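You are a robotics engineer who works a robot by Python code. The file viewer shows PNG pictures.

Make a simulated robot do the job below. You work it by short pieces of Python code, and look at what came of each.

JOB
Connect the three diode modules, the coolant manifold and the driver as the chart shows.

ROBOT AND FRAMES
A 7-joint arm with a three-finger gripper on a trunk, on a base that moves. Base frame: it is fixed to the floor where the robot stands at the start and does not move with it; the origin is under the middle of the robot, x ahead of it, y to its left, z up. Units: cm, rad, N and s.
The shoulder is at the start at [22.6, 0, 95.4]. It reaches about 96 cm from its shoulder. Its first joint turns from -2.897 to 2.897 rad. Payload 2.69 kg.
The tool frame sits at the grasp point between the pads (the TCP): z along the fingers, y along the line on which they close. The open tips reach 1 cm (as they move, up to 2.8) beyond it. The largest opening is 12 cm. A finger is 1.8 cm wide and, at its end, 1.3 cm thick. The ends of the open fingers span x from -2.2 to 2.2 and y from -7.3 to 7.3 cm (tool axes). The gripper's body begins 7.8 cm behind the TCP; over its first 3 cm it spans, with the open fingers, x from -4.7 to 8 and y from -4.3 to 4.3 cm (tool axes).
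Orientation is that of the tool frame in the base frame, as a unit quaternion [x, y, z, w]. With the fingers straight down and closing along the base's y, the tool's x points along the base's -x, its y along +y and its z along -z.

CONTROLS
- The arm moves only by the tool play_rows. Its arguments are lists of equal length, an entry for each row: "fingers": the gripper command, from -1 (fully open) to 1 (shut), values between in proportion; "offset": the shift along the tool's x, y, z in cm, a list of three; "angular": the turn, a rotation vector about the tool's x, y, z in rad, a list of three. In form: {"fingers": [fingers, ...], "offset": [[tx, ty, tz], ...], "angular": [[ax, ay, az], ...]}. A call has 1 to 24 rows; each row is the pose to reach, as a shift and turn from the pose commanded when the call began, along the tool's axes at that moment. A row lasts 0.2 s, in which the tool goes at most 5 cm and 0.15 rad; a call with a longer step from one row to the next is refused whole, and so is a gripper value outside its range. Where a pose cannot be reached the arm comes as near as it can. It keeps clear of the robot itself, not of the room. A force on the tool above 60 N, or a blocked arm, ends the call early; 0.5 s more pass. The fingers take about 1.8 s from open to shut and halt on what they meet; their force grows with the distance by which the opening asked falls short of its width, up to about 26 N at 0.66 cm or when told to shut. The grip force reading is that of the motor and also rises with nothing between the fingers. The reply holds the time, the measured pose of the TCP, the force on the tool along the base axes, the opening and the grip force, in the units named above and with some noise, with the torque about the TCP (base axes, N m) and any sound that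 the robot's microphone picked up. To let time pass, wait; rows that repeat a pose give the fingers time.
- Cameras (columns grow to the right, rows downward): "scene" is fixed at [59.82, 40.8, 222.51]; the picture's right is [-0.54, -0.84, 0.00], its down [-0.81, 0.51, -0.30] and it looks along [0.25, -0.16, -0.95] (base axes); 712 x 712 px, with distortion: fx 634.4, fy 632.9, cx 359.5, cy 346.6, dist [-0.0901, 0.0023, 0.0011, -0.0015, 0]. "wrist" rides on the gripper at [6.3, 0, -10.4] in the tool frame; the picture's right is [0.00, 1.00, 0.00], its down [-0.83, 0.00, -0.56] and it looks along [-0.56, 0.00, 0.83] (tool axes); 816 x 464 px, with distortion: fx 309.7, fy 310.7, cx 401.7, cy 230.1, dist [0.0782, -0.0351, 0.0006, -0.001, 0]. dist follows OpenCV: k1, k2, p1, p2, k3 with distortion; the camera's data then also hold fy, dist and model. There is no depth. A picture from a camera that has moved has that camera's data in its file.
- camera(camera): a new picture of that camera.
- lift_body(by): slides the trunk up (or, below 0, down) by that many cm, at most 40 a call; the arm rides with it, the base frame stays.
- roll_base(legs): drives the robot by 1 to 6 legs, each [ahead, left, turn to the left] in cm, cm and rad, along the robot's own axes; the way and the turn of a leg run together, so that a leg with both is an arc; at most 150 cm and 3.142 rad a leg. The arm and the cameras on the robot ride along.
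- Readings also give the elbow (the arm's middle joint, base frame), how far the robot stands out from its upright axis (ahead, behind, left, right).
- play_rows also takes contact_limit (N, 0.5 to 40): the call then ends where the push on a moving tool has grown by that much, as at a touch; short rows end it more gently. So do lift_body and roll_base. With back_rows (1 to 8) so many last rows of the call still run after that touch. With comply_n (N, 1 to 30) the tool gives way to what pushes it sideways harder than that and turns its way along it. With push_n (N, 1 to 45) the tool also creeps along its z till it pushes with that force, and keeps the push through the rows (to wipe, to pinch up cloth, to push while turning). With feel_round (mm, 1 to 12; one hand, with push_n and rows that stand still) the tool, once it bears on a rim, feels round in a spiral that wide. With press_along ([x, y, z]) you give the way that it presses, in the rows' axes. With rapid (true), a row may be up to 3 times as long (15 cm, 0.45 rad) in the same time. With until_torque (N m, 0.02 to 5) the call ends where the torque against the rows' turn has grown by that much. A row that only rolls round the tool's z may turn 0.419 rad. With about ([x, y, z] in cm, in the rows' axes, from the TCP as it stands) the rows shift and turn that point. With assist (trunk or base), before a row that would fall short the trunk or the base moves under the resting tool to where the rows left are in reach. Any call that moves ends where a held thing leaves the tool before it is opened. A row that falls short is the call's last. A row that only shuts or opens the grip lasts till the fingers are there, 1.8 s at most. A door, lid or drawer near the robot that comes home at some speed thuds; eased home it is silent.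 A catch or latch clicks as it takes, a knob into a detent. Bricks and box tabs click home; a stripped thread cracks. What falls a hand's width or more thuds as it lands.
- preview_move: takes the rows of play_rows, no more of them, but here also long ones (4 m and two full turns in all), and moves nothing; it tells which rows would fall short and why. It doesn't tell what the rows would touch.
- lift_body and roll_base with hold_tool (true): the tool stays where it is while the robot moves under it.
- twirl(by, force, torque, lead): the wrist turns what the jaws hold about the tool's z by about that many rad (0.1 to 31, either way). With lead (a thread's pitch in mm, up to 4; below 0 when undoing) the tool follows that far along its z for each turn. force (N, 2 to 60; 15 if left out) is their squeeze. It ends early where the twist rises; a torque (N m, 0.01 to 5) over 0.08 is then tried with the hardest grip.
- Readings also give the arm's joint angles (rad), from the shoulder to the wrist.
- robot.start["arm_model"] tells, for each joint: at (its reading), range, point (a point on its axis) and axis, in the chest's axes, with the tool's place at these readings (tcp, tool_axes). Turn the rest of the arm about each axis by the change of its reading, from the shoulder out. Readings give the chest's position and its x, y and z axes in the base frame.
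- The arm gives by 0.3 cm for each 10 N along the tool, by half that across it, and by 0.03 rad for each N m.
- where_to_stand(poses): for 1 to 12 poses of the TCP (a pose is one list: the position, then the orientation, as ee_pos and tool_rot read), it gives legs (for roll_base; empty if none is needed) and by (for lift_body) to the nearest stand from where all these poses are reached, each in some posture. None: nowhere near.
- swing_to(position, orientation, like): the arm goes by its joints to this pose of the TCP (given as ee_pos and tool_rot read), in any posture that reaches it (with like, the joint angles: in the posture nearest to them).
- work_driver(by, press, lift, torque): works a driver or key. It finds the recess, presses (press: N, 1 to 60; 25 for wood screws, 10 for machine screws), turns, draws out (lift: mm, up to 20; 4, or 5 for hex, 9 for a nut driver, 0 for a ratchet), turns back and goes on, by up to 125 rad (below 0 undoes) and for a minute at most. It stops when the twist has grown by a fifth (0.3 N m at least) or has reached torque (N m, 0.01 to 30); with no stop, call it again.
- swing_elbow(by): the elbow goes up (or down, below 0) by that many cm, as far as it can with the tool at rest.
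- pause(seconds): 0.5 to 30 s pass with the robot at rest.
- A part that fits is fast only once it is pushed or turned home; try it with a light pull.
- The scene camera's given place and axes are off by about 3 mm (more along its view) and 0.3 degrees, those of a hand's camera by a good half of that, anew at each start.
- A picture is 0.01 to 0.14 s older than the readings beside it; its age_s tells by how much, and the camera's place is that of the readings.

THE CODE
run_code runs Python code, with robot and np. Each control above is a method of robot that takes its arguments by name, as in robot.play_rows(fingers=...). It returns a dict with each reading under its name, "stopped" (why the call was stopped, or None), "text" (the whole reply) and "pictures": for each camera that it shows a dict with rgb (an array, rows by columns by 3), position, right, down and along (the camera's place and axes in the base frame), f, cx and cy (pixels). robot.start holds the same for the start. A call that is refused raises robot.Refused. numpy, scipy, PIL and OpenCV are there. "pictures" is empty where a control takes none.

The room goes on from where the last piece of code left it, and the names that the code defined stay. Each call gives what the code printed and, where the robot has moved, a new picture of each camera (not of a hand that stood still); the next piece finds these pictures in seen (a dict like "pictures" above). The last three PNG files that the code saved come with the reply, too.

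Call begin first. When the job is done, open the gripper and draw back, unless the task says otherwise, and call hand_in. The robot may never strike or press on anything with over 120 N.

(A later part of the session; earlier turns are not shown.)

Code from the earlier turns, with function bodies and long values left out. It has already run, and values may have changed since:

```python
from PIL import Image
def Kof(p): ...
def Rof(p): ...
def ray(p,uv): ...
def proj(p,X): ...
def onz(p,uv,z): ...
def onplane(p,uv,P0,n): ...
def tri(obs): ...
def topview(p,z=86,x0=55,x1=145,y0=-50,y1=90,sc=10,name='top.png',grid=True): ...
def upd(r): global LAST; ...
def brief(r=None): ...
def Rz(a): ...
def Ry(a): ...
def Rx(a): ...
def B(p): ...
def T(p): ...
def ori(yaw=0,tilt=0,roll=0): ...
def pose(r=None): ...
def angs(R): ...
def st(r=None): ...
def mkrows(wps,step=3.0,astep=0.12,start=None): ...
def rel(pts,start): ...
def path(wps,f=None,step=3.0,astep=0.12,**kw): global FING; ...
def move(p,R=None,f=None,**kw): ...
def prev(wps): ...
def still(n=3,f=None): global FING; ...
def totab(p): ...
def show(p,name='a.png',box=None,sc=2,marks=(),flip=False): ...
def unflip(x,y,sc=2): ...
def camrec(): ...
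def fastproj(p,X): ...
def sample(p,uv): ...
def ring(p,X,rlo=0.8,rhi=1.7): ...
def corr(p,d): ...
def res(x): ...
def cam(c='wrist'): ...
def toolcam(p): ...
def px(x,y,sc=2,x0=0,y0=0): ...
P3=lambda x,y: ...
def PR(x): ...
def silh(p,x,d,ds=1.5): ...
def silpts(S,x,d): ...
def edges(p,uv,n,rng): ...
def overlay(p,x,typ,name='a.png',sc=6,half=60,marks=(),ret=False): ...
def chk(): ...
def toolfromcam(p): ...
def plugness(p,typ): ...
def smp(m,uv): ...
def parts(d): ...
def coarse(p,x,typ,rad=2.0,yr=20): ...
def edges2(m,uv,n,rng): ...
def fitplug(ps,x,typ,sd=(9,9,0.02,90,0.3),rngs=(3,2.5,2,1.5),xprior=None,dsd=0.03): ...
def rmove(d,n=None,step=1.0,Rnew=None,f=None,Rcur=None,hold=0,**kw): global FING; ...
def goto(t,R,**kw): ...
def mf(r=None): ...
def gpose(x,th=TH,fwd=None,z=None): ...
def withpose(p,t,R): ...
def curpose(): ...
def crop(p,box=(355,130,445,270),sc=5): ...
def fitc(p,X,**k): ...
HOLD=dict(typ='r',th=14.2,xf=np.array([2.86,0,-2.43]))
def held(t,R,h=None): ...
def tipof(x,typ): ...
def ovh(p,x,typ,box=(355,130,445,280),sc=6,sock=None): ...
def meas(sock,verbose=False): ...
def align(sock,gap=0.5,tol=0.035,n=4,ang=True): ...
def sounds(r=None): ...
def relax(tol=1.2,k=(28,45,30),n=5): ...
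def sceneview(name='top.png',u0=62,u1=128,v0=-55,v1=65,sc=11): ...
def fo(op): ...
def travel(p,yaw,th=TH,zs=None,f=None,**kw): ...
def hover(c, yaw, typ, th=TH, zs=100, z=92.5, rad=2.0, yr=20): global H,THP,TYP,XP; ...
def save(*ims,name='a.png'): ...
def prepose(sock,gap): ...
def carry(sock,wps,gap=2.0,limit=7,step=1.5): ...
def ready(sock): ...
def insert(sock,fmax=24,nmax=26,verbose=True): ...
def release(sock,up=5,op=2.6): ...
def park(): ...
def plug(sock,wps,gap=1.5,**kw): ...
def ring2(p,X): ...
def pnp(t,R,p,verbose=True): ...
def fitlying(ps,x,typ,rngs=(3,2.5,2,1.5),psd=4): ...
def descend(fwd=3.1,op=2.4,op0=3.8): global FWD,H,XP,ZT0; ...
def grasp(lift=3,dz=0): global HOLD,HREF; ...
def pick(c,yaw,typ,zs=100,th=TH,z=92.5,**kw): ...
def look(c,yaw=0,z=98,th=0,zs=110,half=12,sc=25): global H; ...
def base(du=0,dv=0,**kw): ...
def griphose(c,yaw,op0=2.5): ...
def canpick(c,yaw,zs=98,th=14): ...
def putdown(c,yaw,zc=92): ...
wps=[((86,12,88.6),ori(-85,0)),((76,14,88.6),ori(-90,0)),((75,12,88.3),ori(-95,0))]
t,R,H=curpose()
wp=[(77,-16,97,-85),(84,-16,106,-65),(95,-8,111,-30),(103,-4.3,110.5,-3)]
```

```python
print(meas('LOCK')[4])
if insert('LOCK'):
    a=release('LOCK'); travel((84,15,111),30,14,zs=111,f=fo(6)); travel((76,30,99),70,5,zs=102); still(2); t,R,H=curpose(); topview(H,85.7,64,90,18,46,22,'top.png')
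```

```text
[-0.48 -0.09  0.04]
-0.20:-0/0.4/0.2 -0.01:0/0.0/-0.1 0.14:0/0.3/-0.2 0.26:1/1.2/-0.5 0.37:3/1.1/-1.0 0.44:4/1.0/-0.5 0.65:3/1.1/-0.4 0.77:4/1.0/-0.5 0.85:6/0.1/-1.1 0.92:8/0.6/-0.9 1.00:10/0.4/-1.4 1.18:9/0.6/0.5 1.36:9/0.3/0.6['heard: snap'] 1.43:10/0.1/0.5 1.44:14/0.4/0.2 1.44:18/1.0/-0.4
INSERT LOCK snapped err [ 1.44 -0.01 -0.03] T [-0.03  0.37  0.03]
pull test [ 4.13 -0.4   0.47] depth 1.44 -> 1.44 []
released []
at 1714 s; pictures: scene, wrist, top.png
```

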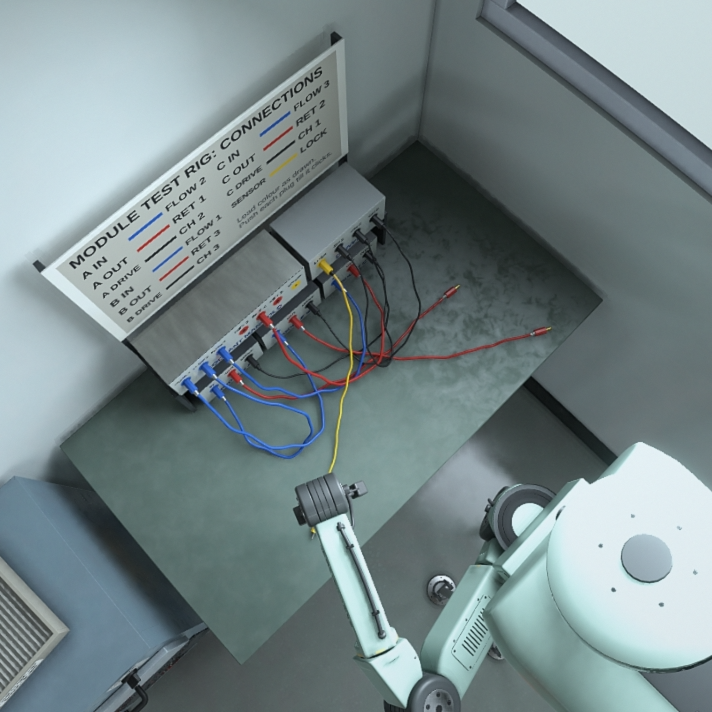

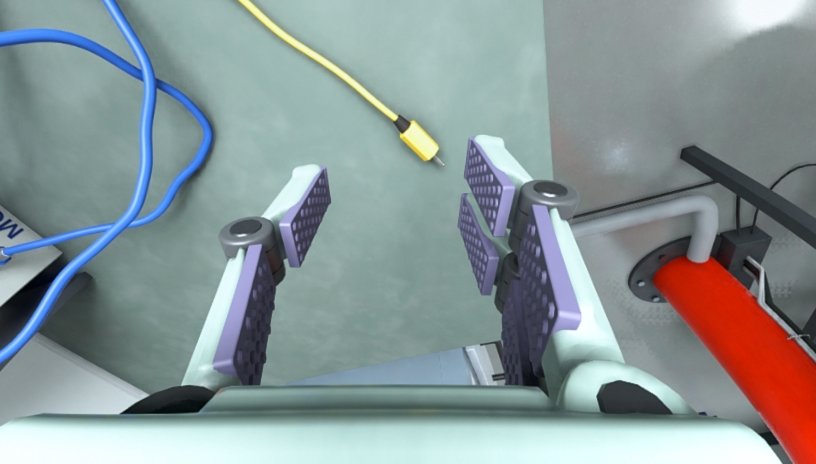

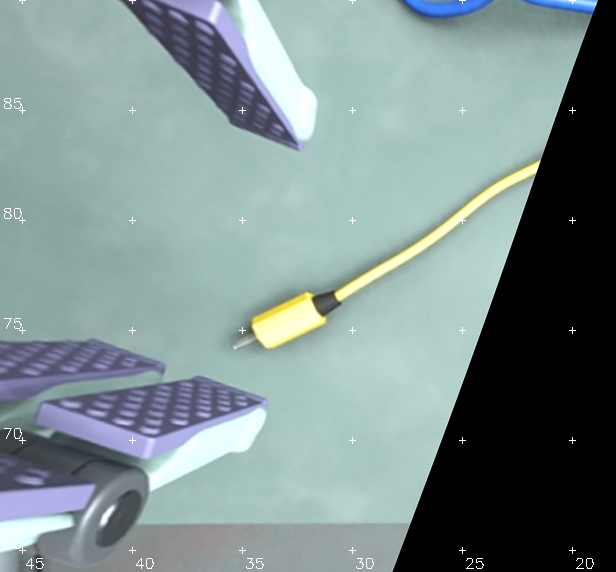

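```python
if canpick((75.4,32.8),116,97) and pick((75.4,32.8),116,'y',zs=97): st()
```

```text
every row is in reach
hover [ 74.64  34.15  85.7  115.53  -0.     0.  ] 0.51 [0.93 1.56 2.76] elbow [ 43.66  38.7  114.8 ]
hover [ 74.64  34.15  85.7  115.54  -0.47   0.  ] [0.95 1.56] low [ 74.69  34.09  85.7  115.36  -4.87   0.  ] [0.92 1.56]
touch z 88.3 expected 88.27 [-0.02  0.2   3.03] [-0.05  0.03  0.  ]
grasp 1.47 1.47 26.0 [-0.12 -0.04 -0.04] [] {'typ': 'y', 'th': np.float64(14.074461218085393), 'xf': array([ 3.1 , -0.04, -2.58]), 'pitch': np.float64(-2.6700768223097553)}
t 1729.4 uvz [75.93 31.26 91.3 ] yaw,tilt,roll [115.05  14.24  -0.42] F [-0.04  0.31 -0.4 ] open 1.47 gf 26.0 
   j [-1.782, 1.904, 1.361, 2.215, -1.799, -1.721, -2.456] elb [ 44.23  39.03 114.29] stop: None
   >> ['mean force: [-0.11, -0.06, -0.04]', "joints allow a turn about the tool's z of: [5.411, -0.524]"]
at 1729 s; pictures: scene, wrist, a.png
```

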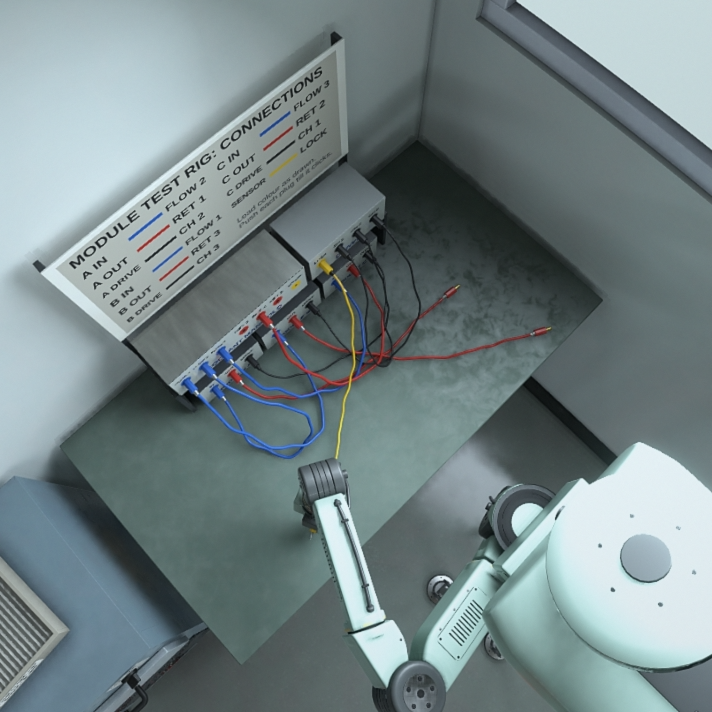

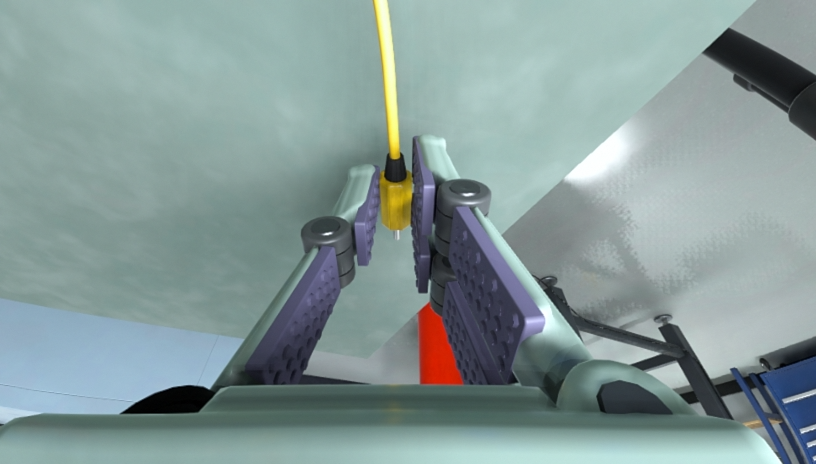

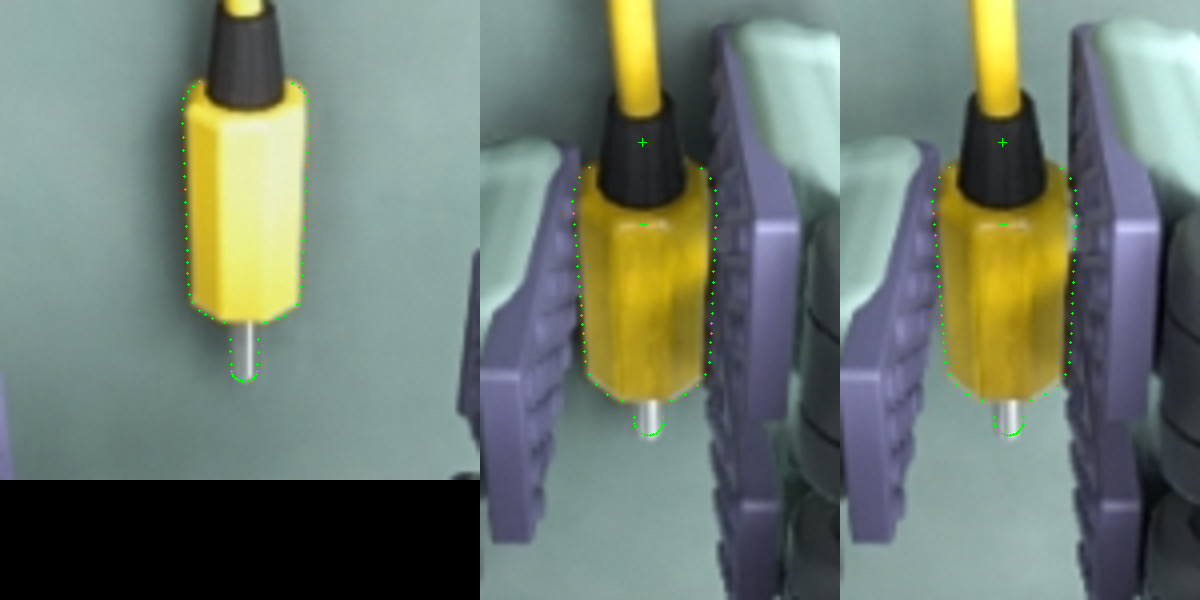

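```python
HOLD['xf'][:2]=[3.13,-0.04]; HOLD['pitch']=0
wp=[(77,26,100,108),(82,16,108,75),(93,7,111,35),(103,3,110.5,3)]
if carry('SENS',wp,limit=4,gap=1.5):
    t,R,p,x,e=align('SENS',tol=0.05,n=5); t,R,p,x,e=meas('SENS'); print(e); save(ovh(p,x,'y',box=(370,150,425,270),sc=7,sock='SENS'))
```

```text
carried [106.     3.08 106.93] [ 0.1  13.96 -0.03] [ 0.14  0.18 -0.07] 1.52 elbow [ 75.92  24.92 114.53]
  err [-1.38  0.22 -0.04] yaw,pitch [ 0.35 -0.2 ]
  err [-0.51 -0.07 -0.05] yaw,pitch [ 0.34 -0.21]
  err [-0.5  -0.07  0.04] yaw,pitch [ 0.34 -0.2 ]
  err [-0.51  0.   -0.03] yaw,pitch [ 0.34 -0.21]
[-0.51  0.   -0.03]
at 1755 s; pictures: scene, wrist, a.png
```

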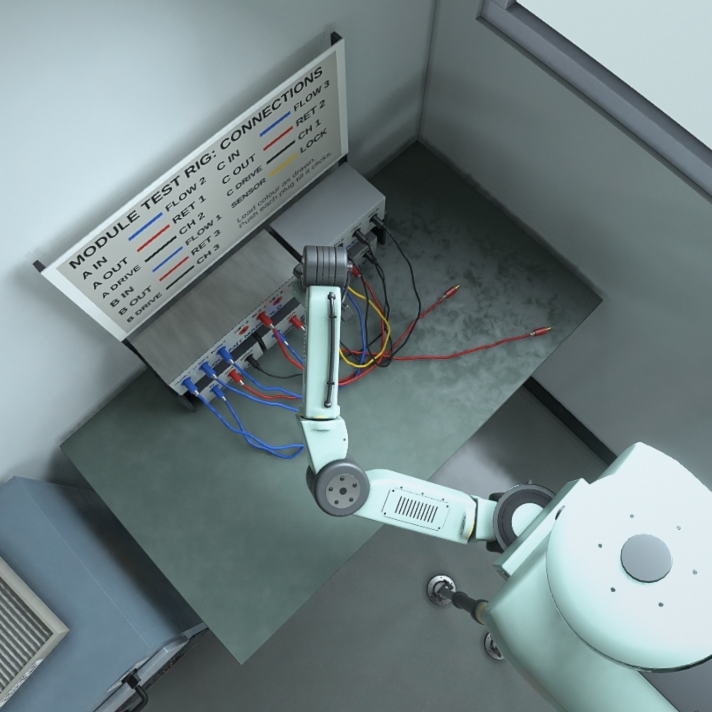

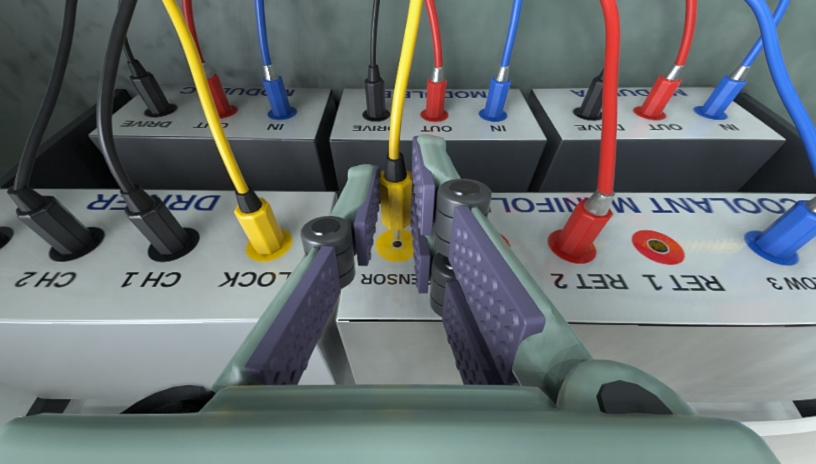

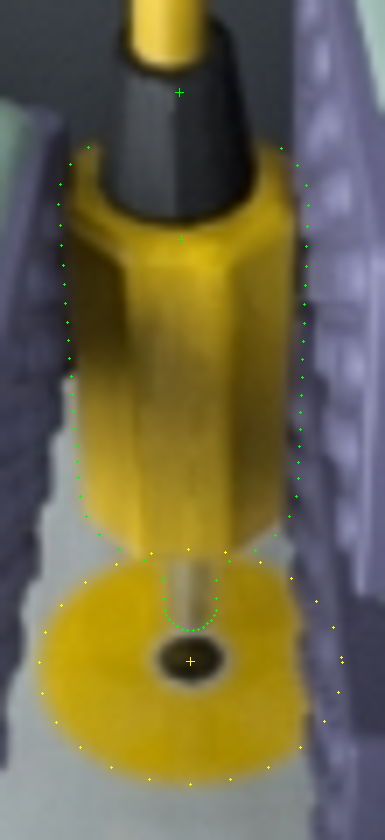

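```python
if insert('SENS'):
    a=release('SENS'); travel((84,-12,112),-40,14,zs=112,f=fo(4)); base(-6)
    S=cam('scene'); c=onz(S,(541.5,331),85.7); print(c)
    if canpick(c[:2],-110,102) and pick(c[:2],-110,'r',zs=102): st()
```

```text
-0.22:-0/0.2/-0.3 -0.04:-0/0.1/-0.3 0.09:1/-0.5/0.3 0.21:1/-1.3/0.7 0.33:3/-0.9/0.3 0.53:3/-0.2/0.9 0.60:3/-0.6/0.1 0.76:4/-0.9/-0.2 0.81:5/0.7/-0.3 0.89:8/0.9/0.8 0.96:10/1.0/-1.1 1.03:12/0.1/-0.3 1.31:9/-0.3/-1.1['heard: snap'] 1.42:10/-0.4/0.2 1.42:15/1.2/-1.9 1.43:19/1.7/-0.7
INSERT SENS snapped err [1.43 0.01 0.  ] T [0.07 0.43 0.01]
pull test [ 4.34 -0.07  0.83] depth 1.42 -> 1.42 []
released []
base [19.64  4.87  0.  ] 0.205 None [ 77.93 -12.07 112.07]
[ 71.16 -34.26  85.7 ]
every row is in reach
hover [  70.57  -35.04   85.7  -116.89    0.01    0.  ] 0.6 [0.96 1.47 2.75] elbow [ 78.44   5.23 104.47]
hover [  70.57  -35.03   85.7  -116.9    -0.      0.  ] [0.95 1.47] low [  70.57  -34.92   85.7  -117.25   -0.      0.  ] [0.91 1.48]
touch z 88.27 expected 88.27 [-0.01 -0.11  1.38] [-0.02 -0.04 -0.03]
grasp 1.49 1.49 25.9 [ 0.07  0.85 -0.18] [] {'typ': 'r', 'th': np.float64(13.943963094263623), 'xf': array([ 3.1 , -0.04, -2.57]), 'pitch': 0}
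t 1805.2 uvz [ 72.   -32.34  91.19] yaw,tilt,roll [-117.49   13.92    0.16] F [ 0.31 -0.47 -0.1 ] open 1.49 gf 25.9 
   j [-0.136, 1.564, 1.257, 1.918, -1.737, -1.632, 0.251] elb [ 78.43   6.97 103.26] stop: None
   >> ['mean force: [-0.1, 0.85, -0.18]', "joints allow a turn about the tool's z of: [2.618, -3.491]"]
at 1805 s; pictures: scene, wrist, a.png
```

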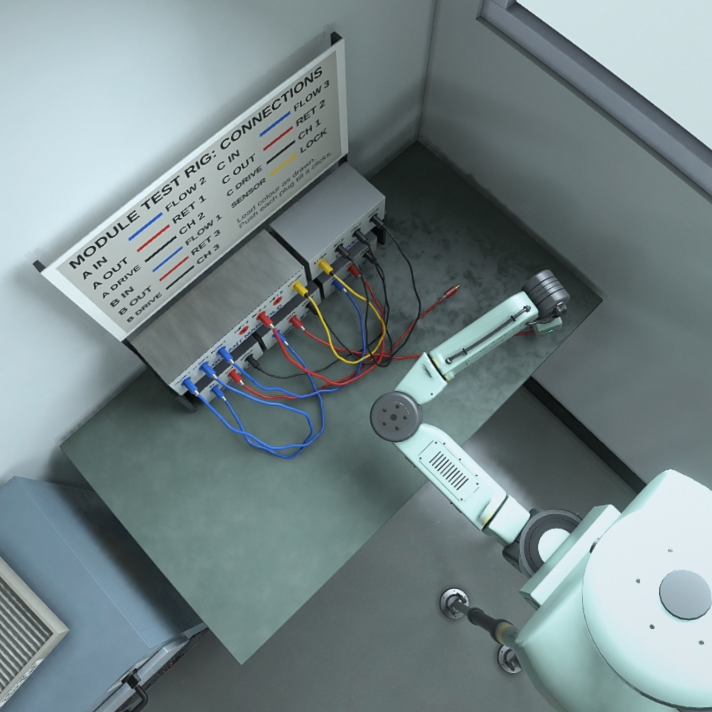

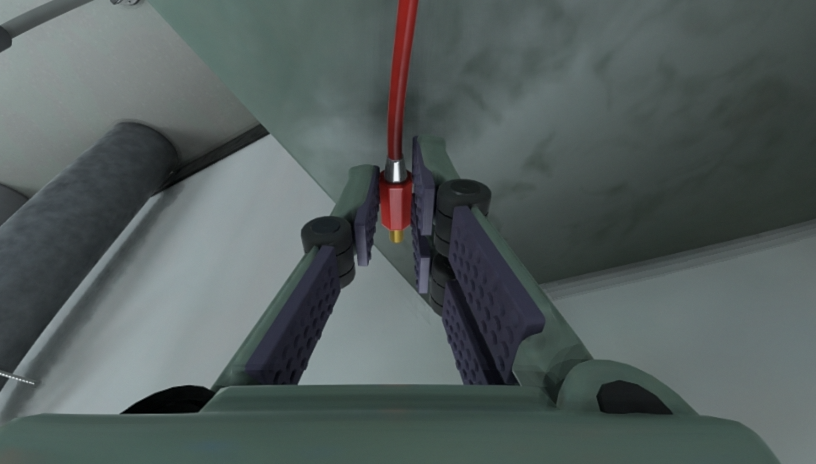

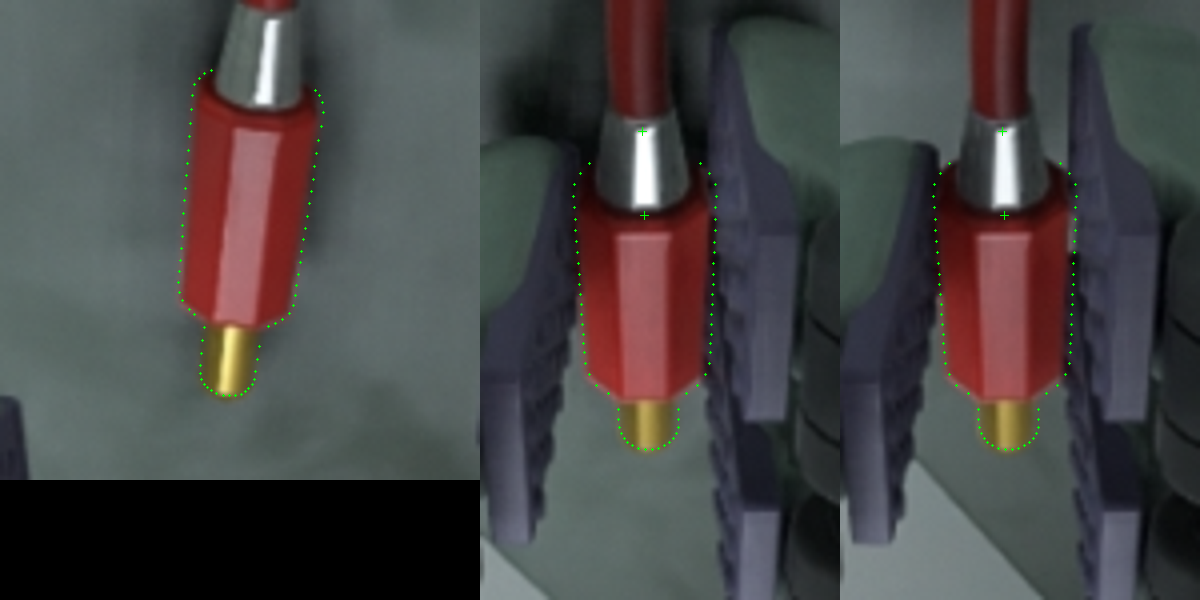

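```python
HOLD['xf'][:2]=[3.15,-0.07]
path([((71,-29,95),ori(-120,14))],step=1.0,contact_limit=4)
base(-9,hold_tool=True); r=upd(robot.swing_elbow(by=8))
wps=[((67,-22,96),ori(-130,14)),((61,-8,97),ori(-145,14)),((59,6,97),ori(-155,14)),((62,18,97),ori(-155,14))]
prev(wps); path(wps,step=1.0,astep=0.08,contact_limit=4); still(3); st()
```

```text
base [10.8   5.04  0.  ] 0.204 None [ 70.93 -28.94  94.99]
every row is in reach
t 1833.3 uvz [61.94 18.   97.06] yaw,tilt,roll [-155.27   14.06    0.12] F [0.67 0.27 0.7 ] open 1.49 gf 25.7 
   j [-1.557, 1.829, 1.237, 2.152, -2.197, -1.803, 2.011] elb [ 37.05  39.61 113.95] stop: None
   >> ['mean force: [0.0, -0.12, -0.14]', "joints allow a turn about the tool's z of: [1.047, -0.524]"]
at 1833 s; pictures: scene, wrist
```

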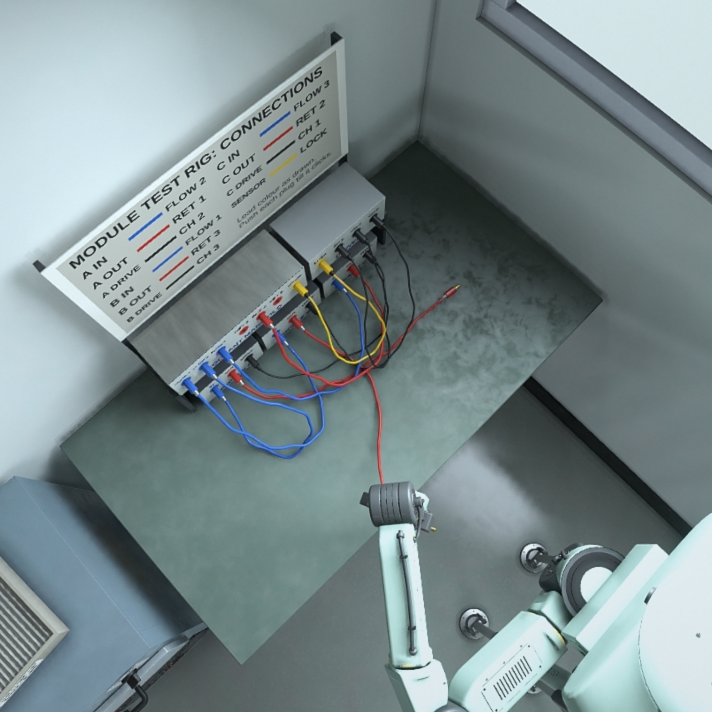

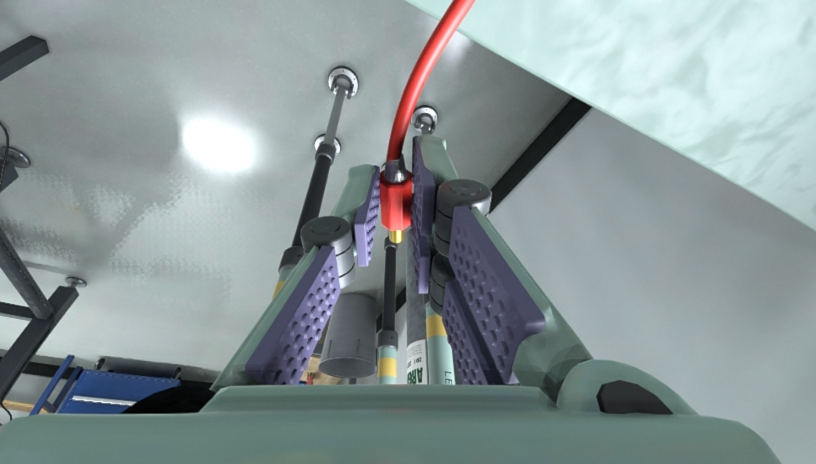

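```python
wps=[((61,21,102),ori(-160,10)),((60,23,103),ori(-162,10))]
prev(wps); path(wps,step=0.5,astep=0.08,contact_limit=3); still(4); st()
```

```text
every row is in reach
t 1838.3 uvz [ 60.03  22.88 102.87] yaw,tilt,roll [-161.7    10.15   -0.21] F [-0.02 -0.61  0.  ] open 1.49 gf 25.8 
   j [-1.693, 1.906, 1.107, 2.08, -2.236, -1.899, 2.267] elb [ 32.4   38.64 116.98] stop: None
   >> ['mean force: [0.4, -0.15, -0.36]', "joints allow a turn about the tool's z of: [0.698, -0.175]"]
at 1838 s; pictures: scene, wrist
```

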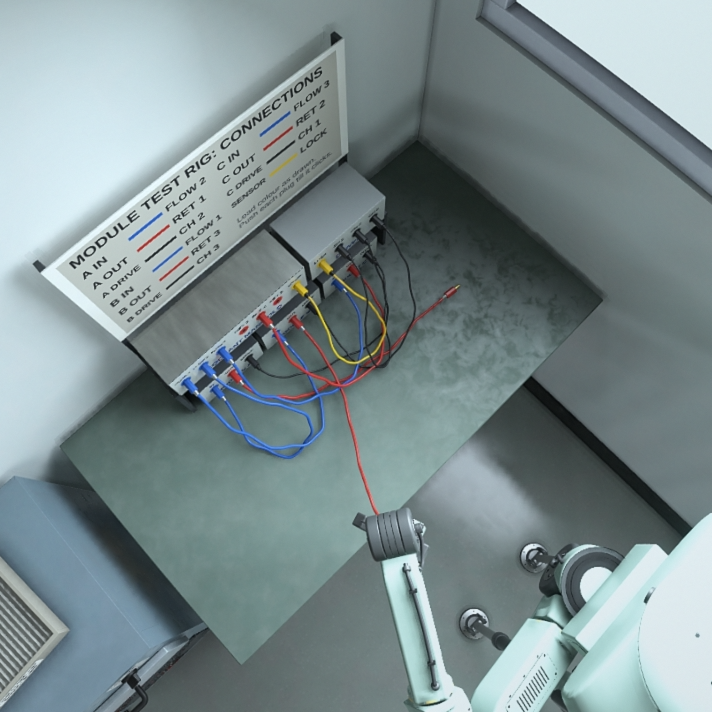

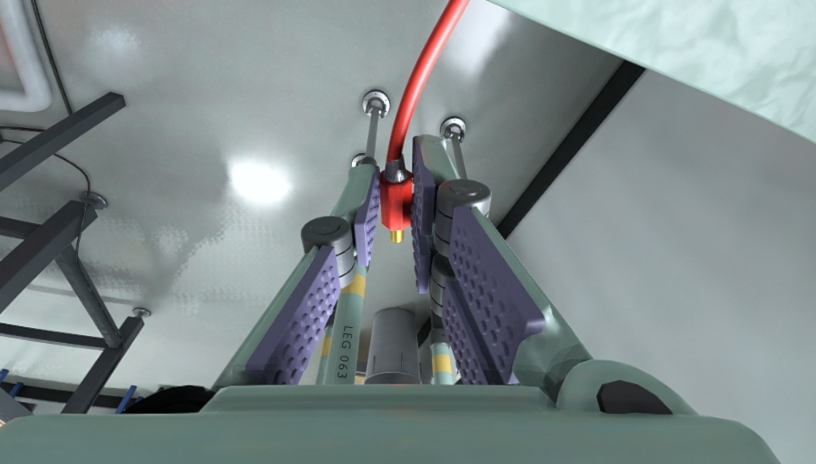

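```python
wps=[((66,15,104),ori(-140,14)),((72,7,107),ori(-95,14))]
prev(wps); path(wps,step=1.2,astep=0.08,contact_limit=4); base(15,contact_limit=5); st()
if carry('R3',[(94,6,111,-40),(103,7.6,110.5,-3)],limit=4,gap=1.5): save(ready('R3'))
```

```text
every row is in reach
base [26.01  5.23  0.  ] 0.199 None [ 87.04   7.08 107.14]
t 1850.5 uvz [ 87.04   7.08 107.14] yaw,tilt,roll [-95.17  14.24  -0.05] F [ 0.02  0.1  -0.2 ] open 1.49 gf 25.6 
   j [-1.251, 1.963, 1.121, 1.894, -2.292, -1.672, 0.827] elb [ 61.56  35.19 118.83] stop: None
carried [105.82   7.97 107.03] [ 0.23 13.75  0.09] [-0.02  0.   -0.53] 1.49 elbow [ 72.78  27.95 117.79]
  err [-1.52  0.13  0.01] yaw,pitch [ 0.35 -0.21]
  err [-0.45 -0.03 -0.  ] yaw,pitch [ 0.36 -0.23]
at 1862 s; pictures: scene, wrist, a.png
```

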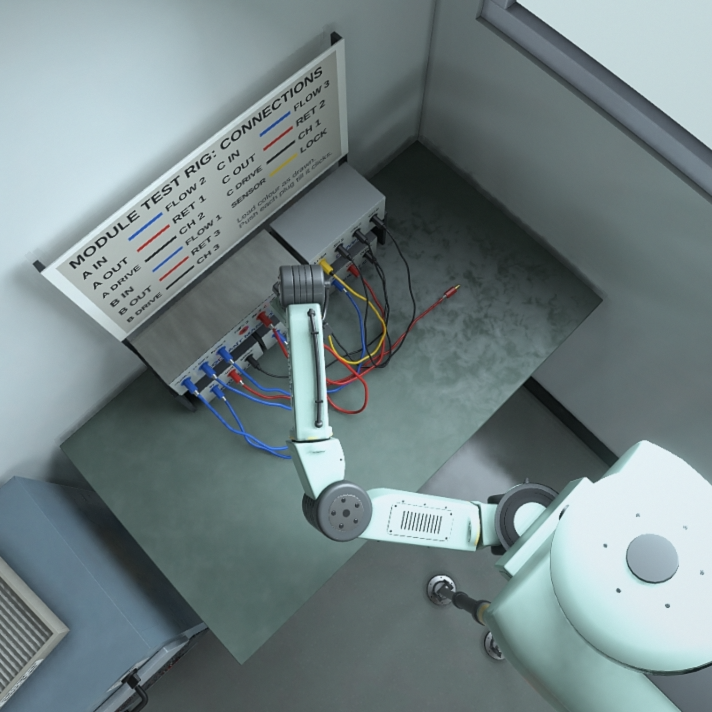

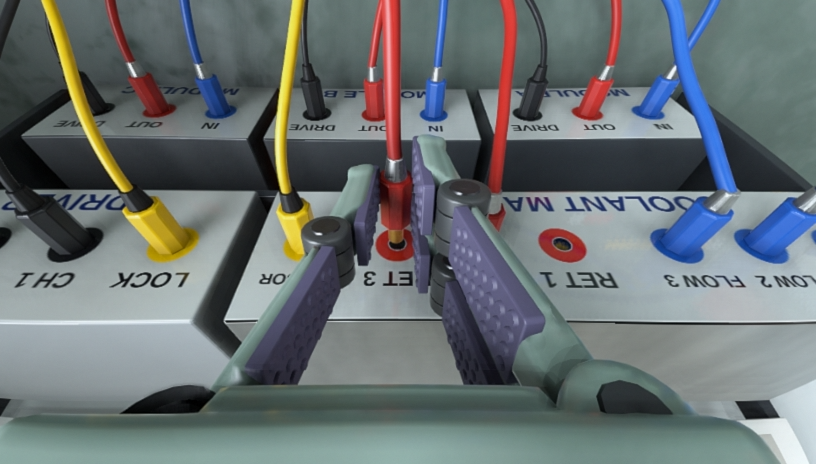

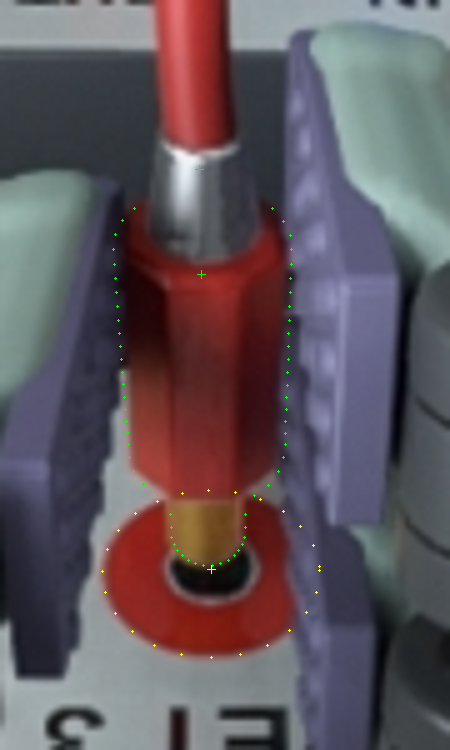

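```python
ok=insert('R3')
print(ok)
if ok: release('R3')
st()
```

```text
-0.18:-0/-0.2/0.1 -0.04:0/0.1/-0.2 0.10:-0/0.2/-0.1 0.27:1/1.7/0.3 0.33:3/1.1/-0.3 0.44:5/0.7/-0.4 0.60:4/1.1/1.1 0.74:4/1.3/-0.3 0.83:6/1.3/-0.8 0.88:8/0.6/0.5 0.93:10/0.6/0.3 0.99:13/0.3/0.2 1.06:16/0.1/-0.2 1.33:12/-0.4/-0.7['heard: snap'] 1.45:13/0.1/-1.0 1.46:18/0.2/-0.5
INSERT R3 snapped err [ 1.46  0.03 -0.01] T [-0.    0.39  0.04]
True
pull test [ 5.53 -1.75  0.15] depth 1.46 -> 1.46 []
released []
t 1894.2 uvz [105.58   7.81 112.13] yaw,tilt,roll [-0.   13.86  0.11] F [ 0.04 -0.82 -0.8 ] open 2.64 gf 0.0 
   j [-0.82, 2.016, 1.241, 1.372, -1.813, -1.765, -0.654] elb [ 72.41  26.6  120.24] stop: None
   >> ["joints allow a turn about the tool's z of: [3.665, -2.269]"]
at 1894 s; pictures: scene, wrist
```

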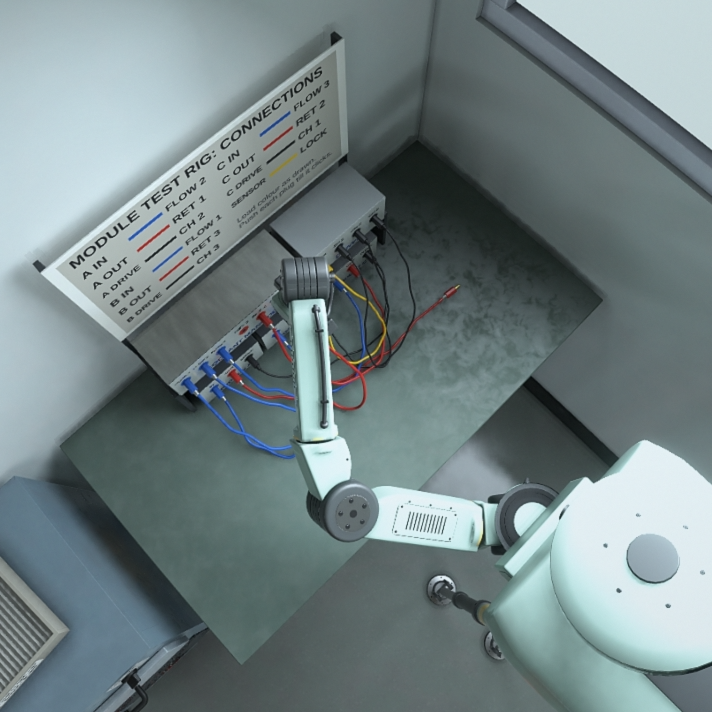

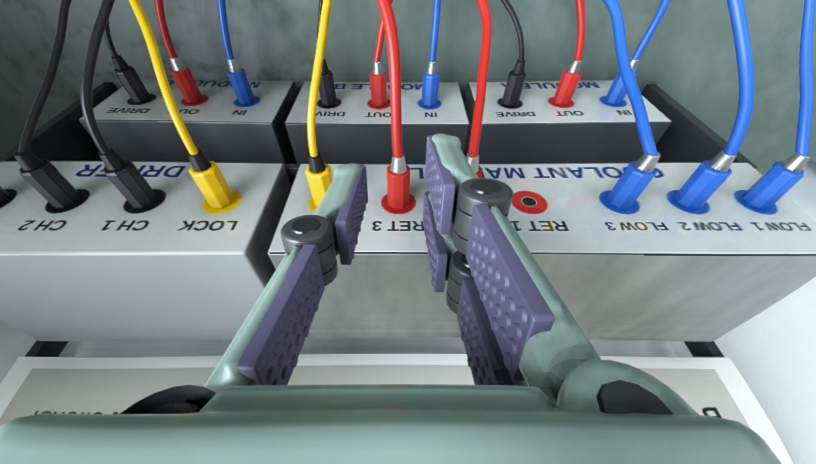

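```python
print(canpick((92.8,-26),-93,zs=112))
p=sceneview()
```

```text
every row is in reach
True
at 1894 s; pictures: scene, wrist, top.png
```

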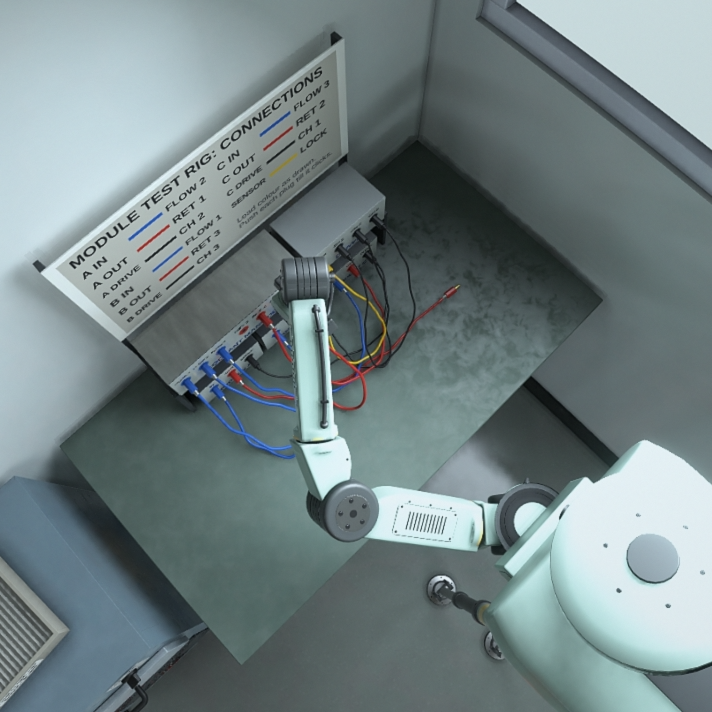

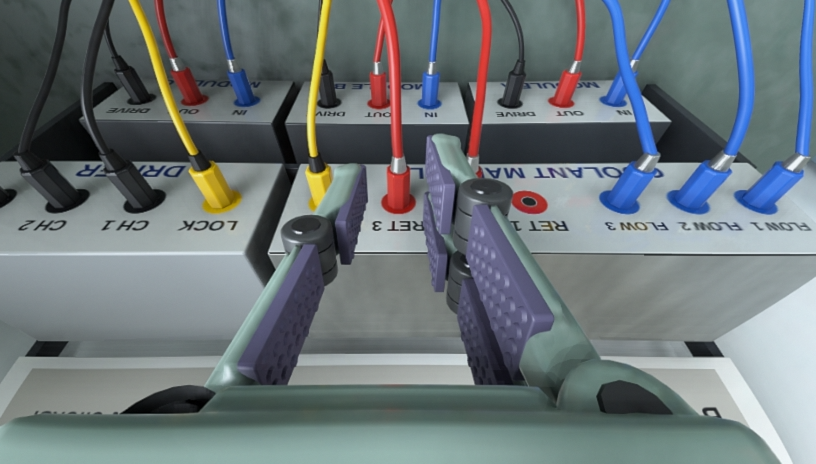

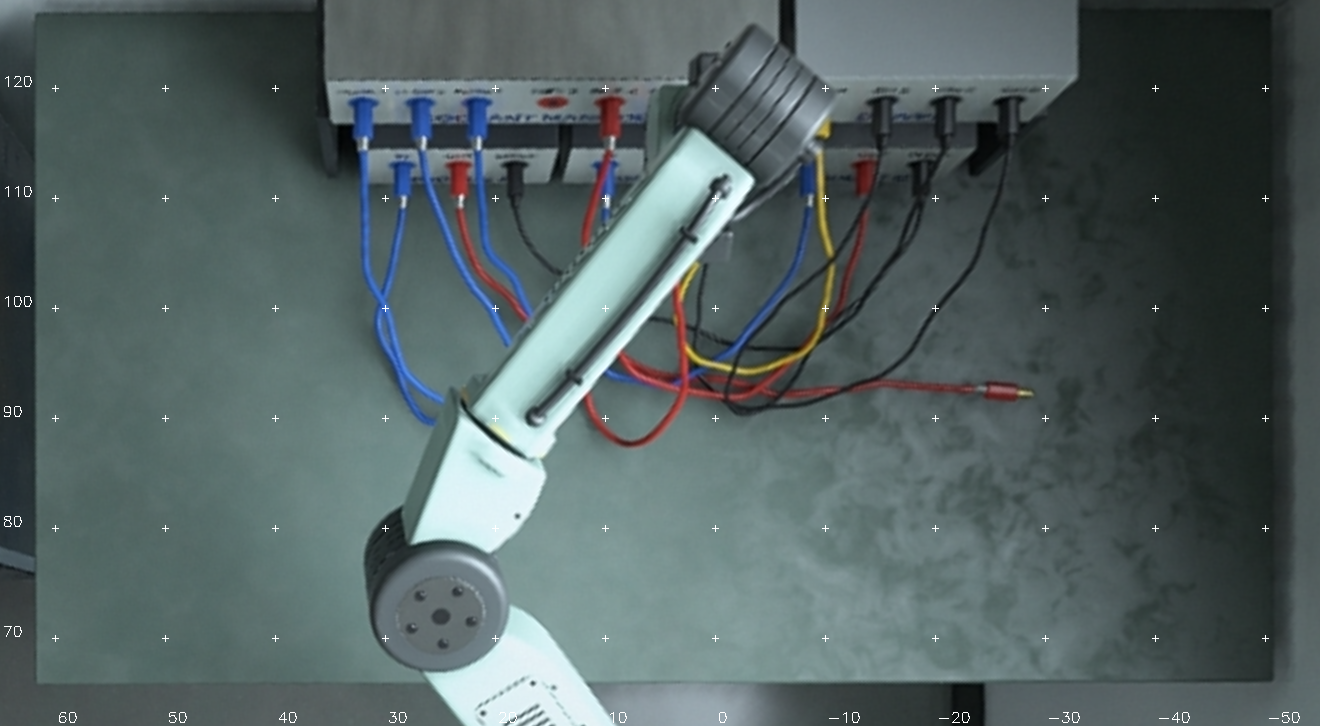

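```python
travel((90,2,112),0,0,zs=113,f=fo(10)); still(2); t,R,H=curpose(); print(t,angs(R))
a=show(H,'a.png',flip=True) if False else None
Image.fromarray(H['rgb'][::-1,::-1]).resize((1632,928),Image.LANCZOS).save('a.png')
travel((88,-20,112),0,0,zs=112); still(2); t,R,H2=curpose(); print(t,angs(R))
Image.fromarray(H2['rgb'][::-1,::-1]).resize((1632,928),Image.LANCZOS).save('b.png')
st()
```

```text
[ 89.99   2.   111.99] [ 0.36 -0.04 -0.08]
[ 87.95 -20.05 111.9 ] [-0.15 -0.16  0.2 ]
t 1899.1 uvz [ 88.03 -20.11 111.93] yaw,tilt,roll [-0.32 -0.1   0.13] F [ 0.14 -0.33  0.1 ] open 10.0 gf 0.1 
   j [-0.335, 2.086, 1.225, 1.539, -2.105, -1.89, -1.374] elb [ 78.58  12.4  122.49] stop: None
   >> ['mean force: [0.6, 0.01, 0.03]', "joints allow a turn about the tool's z of: [4.363, -1.571]"]
at 1899 s; pictures: scene, wrist, a.png, b.png
```

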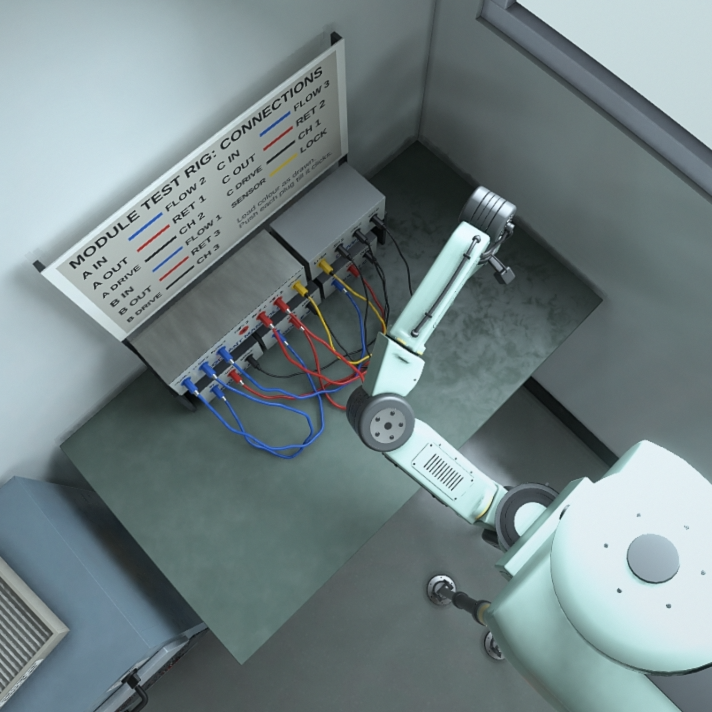

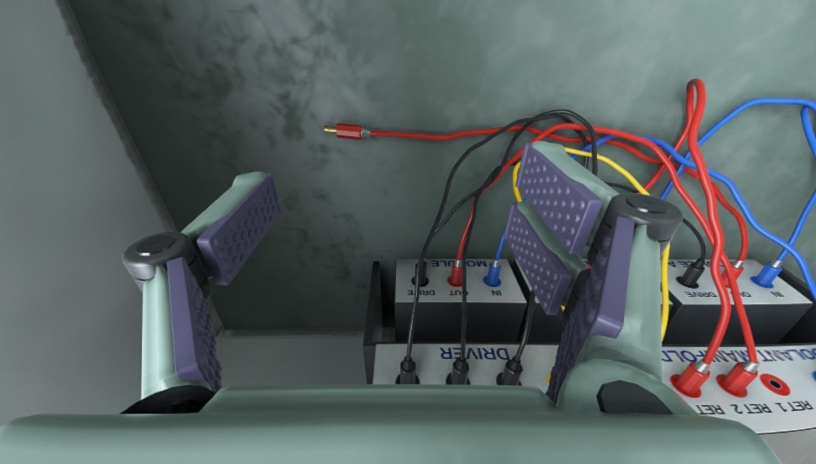

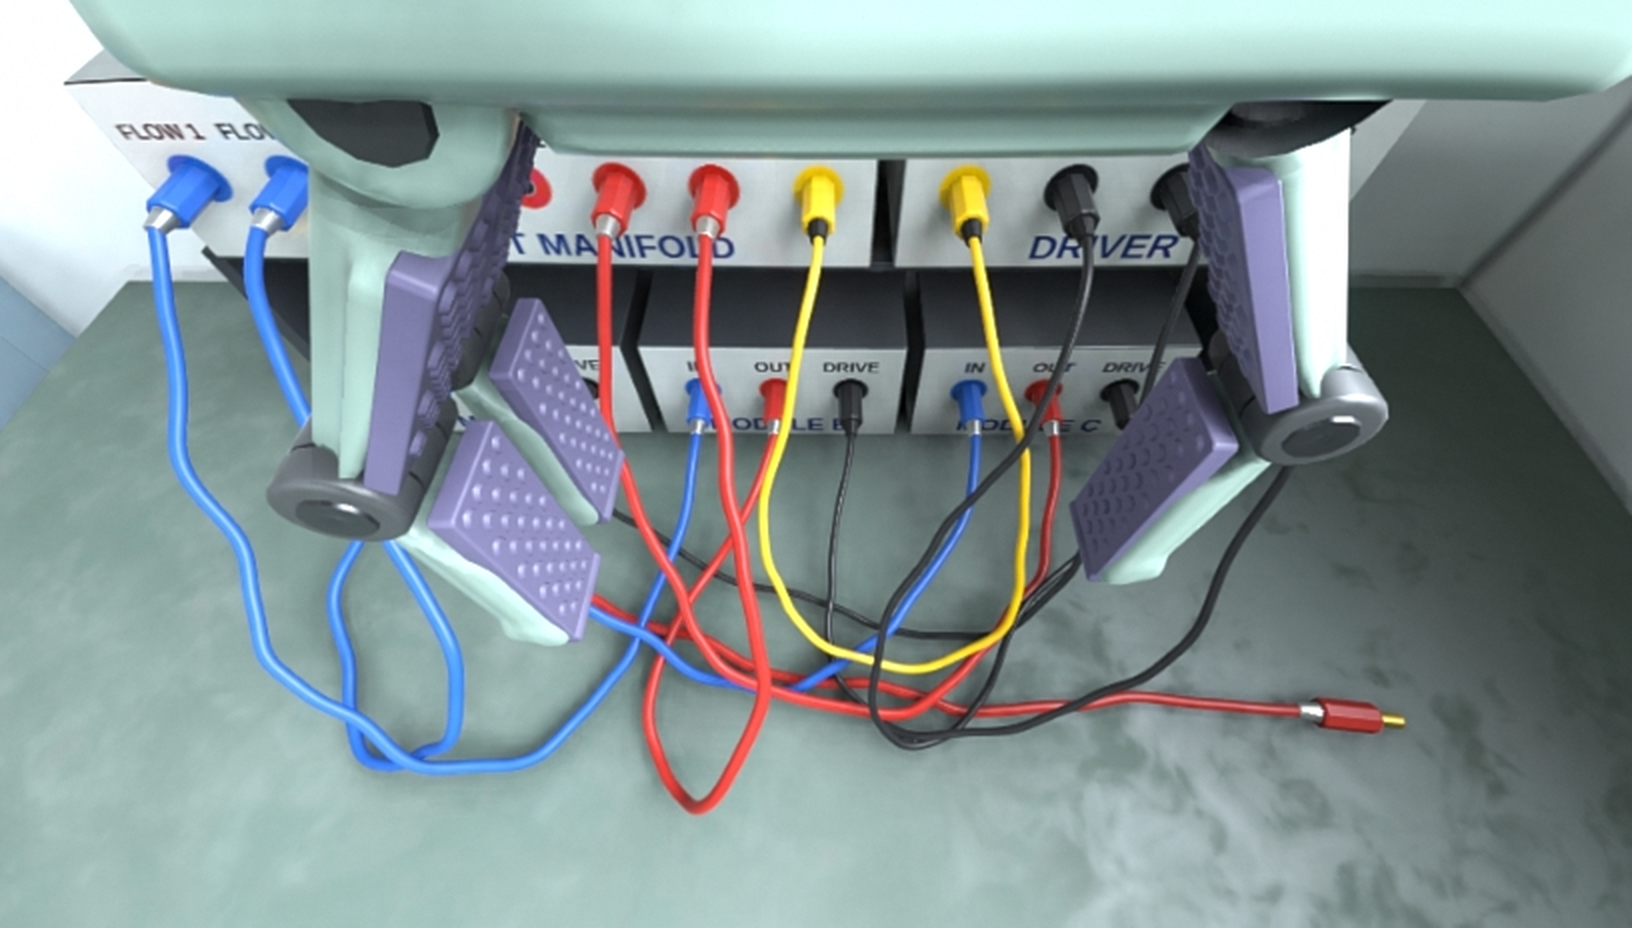

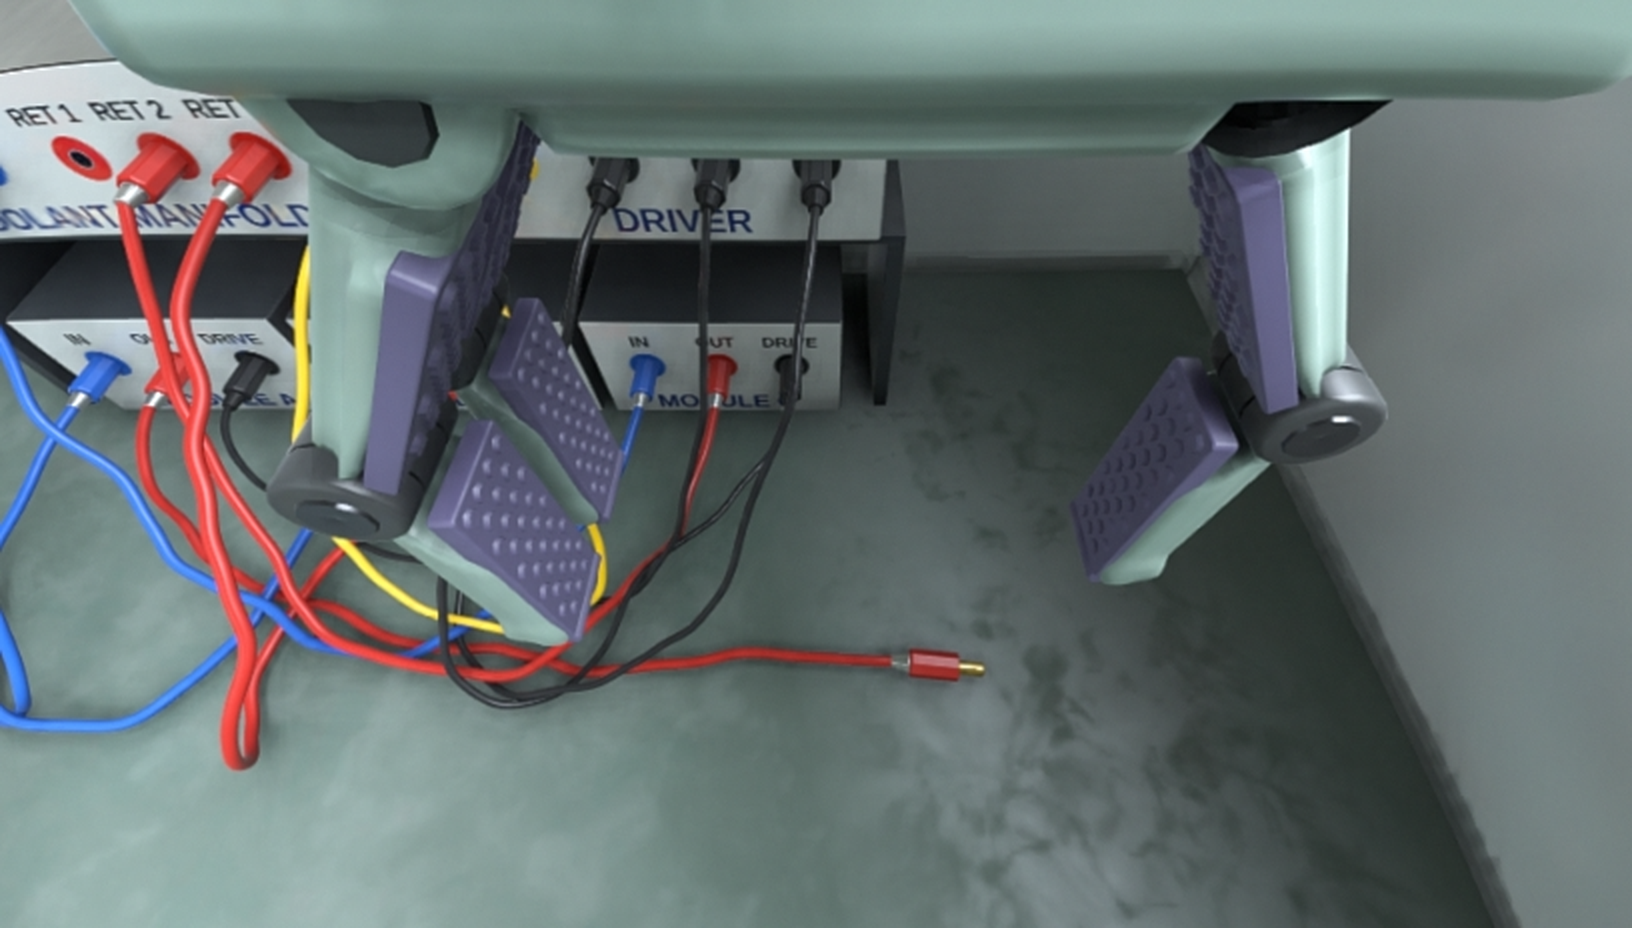

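```python
c=onz(H2,(816-1-935/2,464-1-665/2),85.7); print(c)
ok=pick(c[:2],-94,'r',zs=108); print(ok); st()
```

```text
[ 92.55 -25.99  85.7 ]
hover [ 92.23 -27.33  85.7  -95.49   0.02   0.  ] 0.59 [0.96 1.46 2.75] elbow [ 83.36  13.78 106.46]
hover [ 92.23 -27.33  85.7  -95.51   0.     0.  ] [0.95 1.46] low [ 92.2  -27.29  85.7  -95.59  -0.     0.  ] [0.93 1.47]
touch z 88.22 expected 88.27 [ 0.19 -0.24  1.66] [-0.01 -0.04  0.02]
grasp 1.49 1.49 26.3 [ 0.13 -0.05 -0.25] [] {'typ': 'r', 'th': np.float64(13.961810436975881), 'xf': array([ 3.1 , -0.04, -2.57]), 'pitch': 0}
True
t 1918.0 uvz [ 92.55 -24.03  91.12] yaw,tilt,roll [-95.73  13.99   0.11] F [0.3  0.96 0.6 ] open 1.49 gf 26.3 
   j [-0.37, 1.581, 1.319, 1.754, -1.695, -1.581, 0.276] elb [ 83.01  15.11 105.18] stop: None
   >> ['mean force: [0.14, -0.02, -0.25]', "joints allow a turn about the tool's z of: [2.618, -3.491]"]
at 1918 s; pictures: scene, wrist, a.png
```

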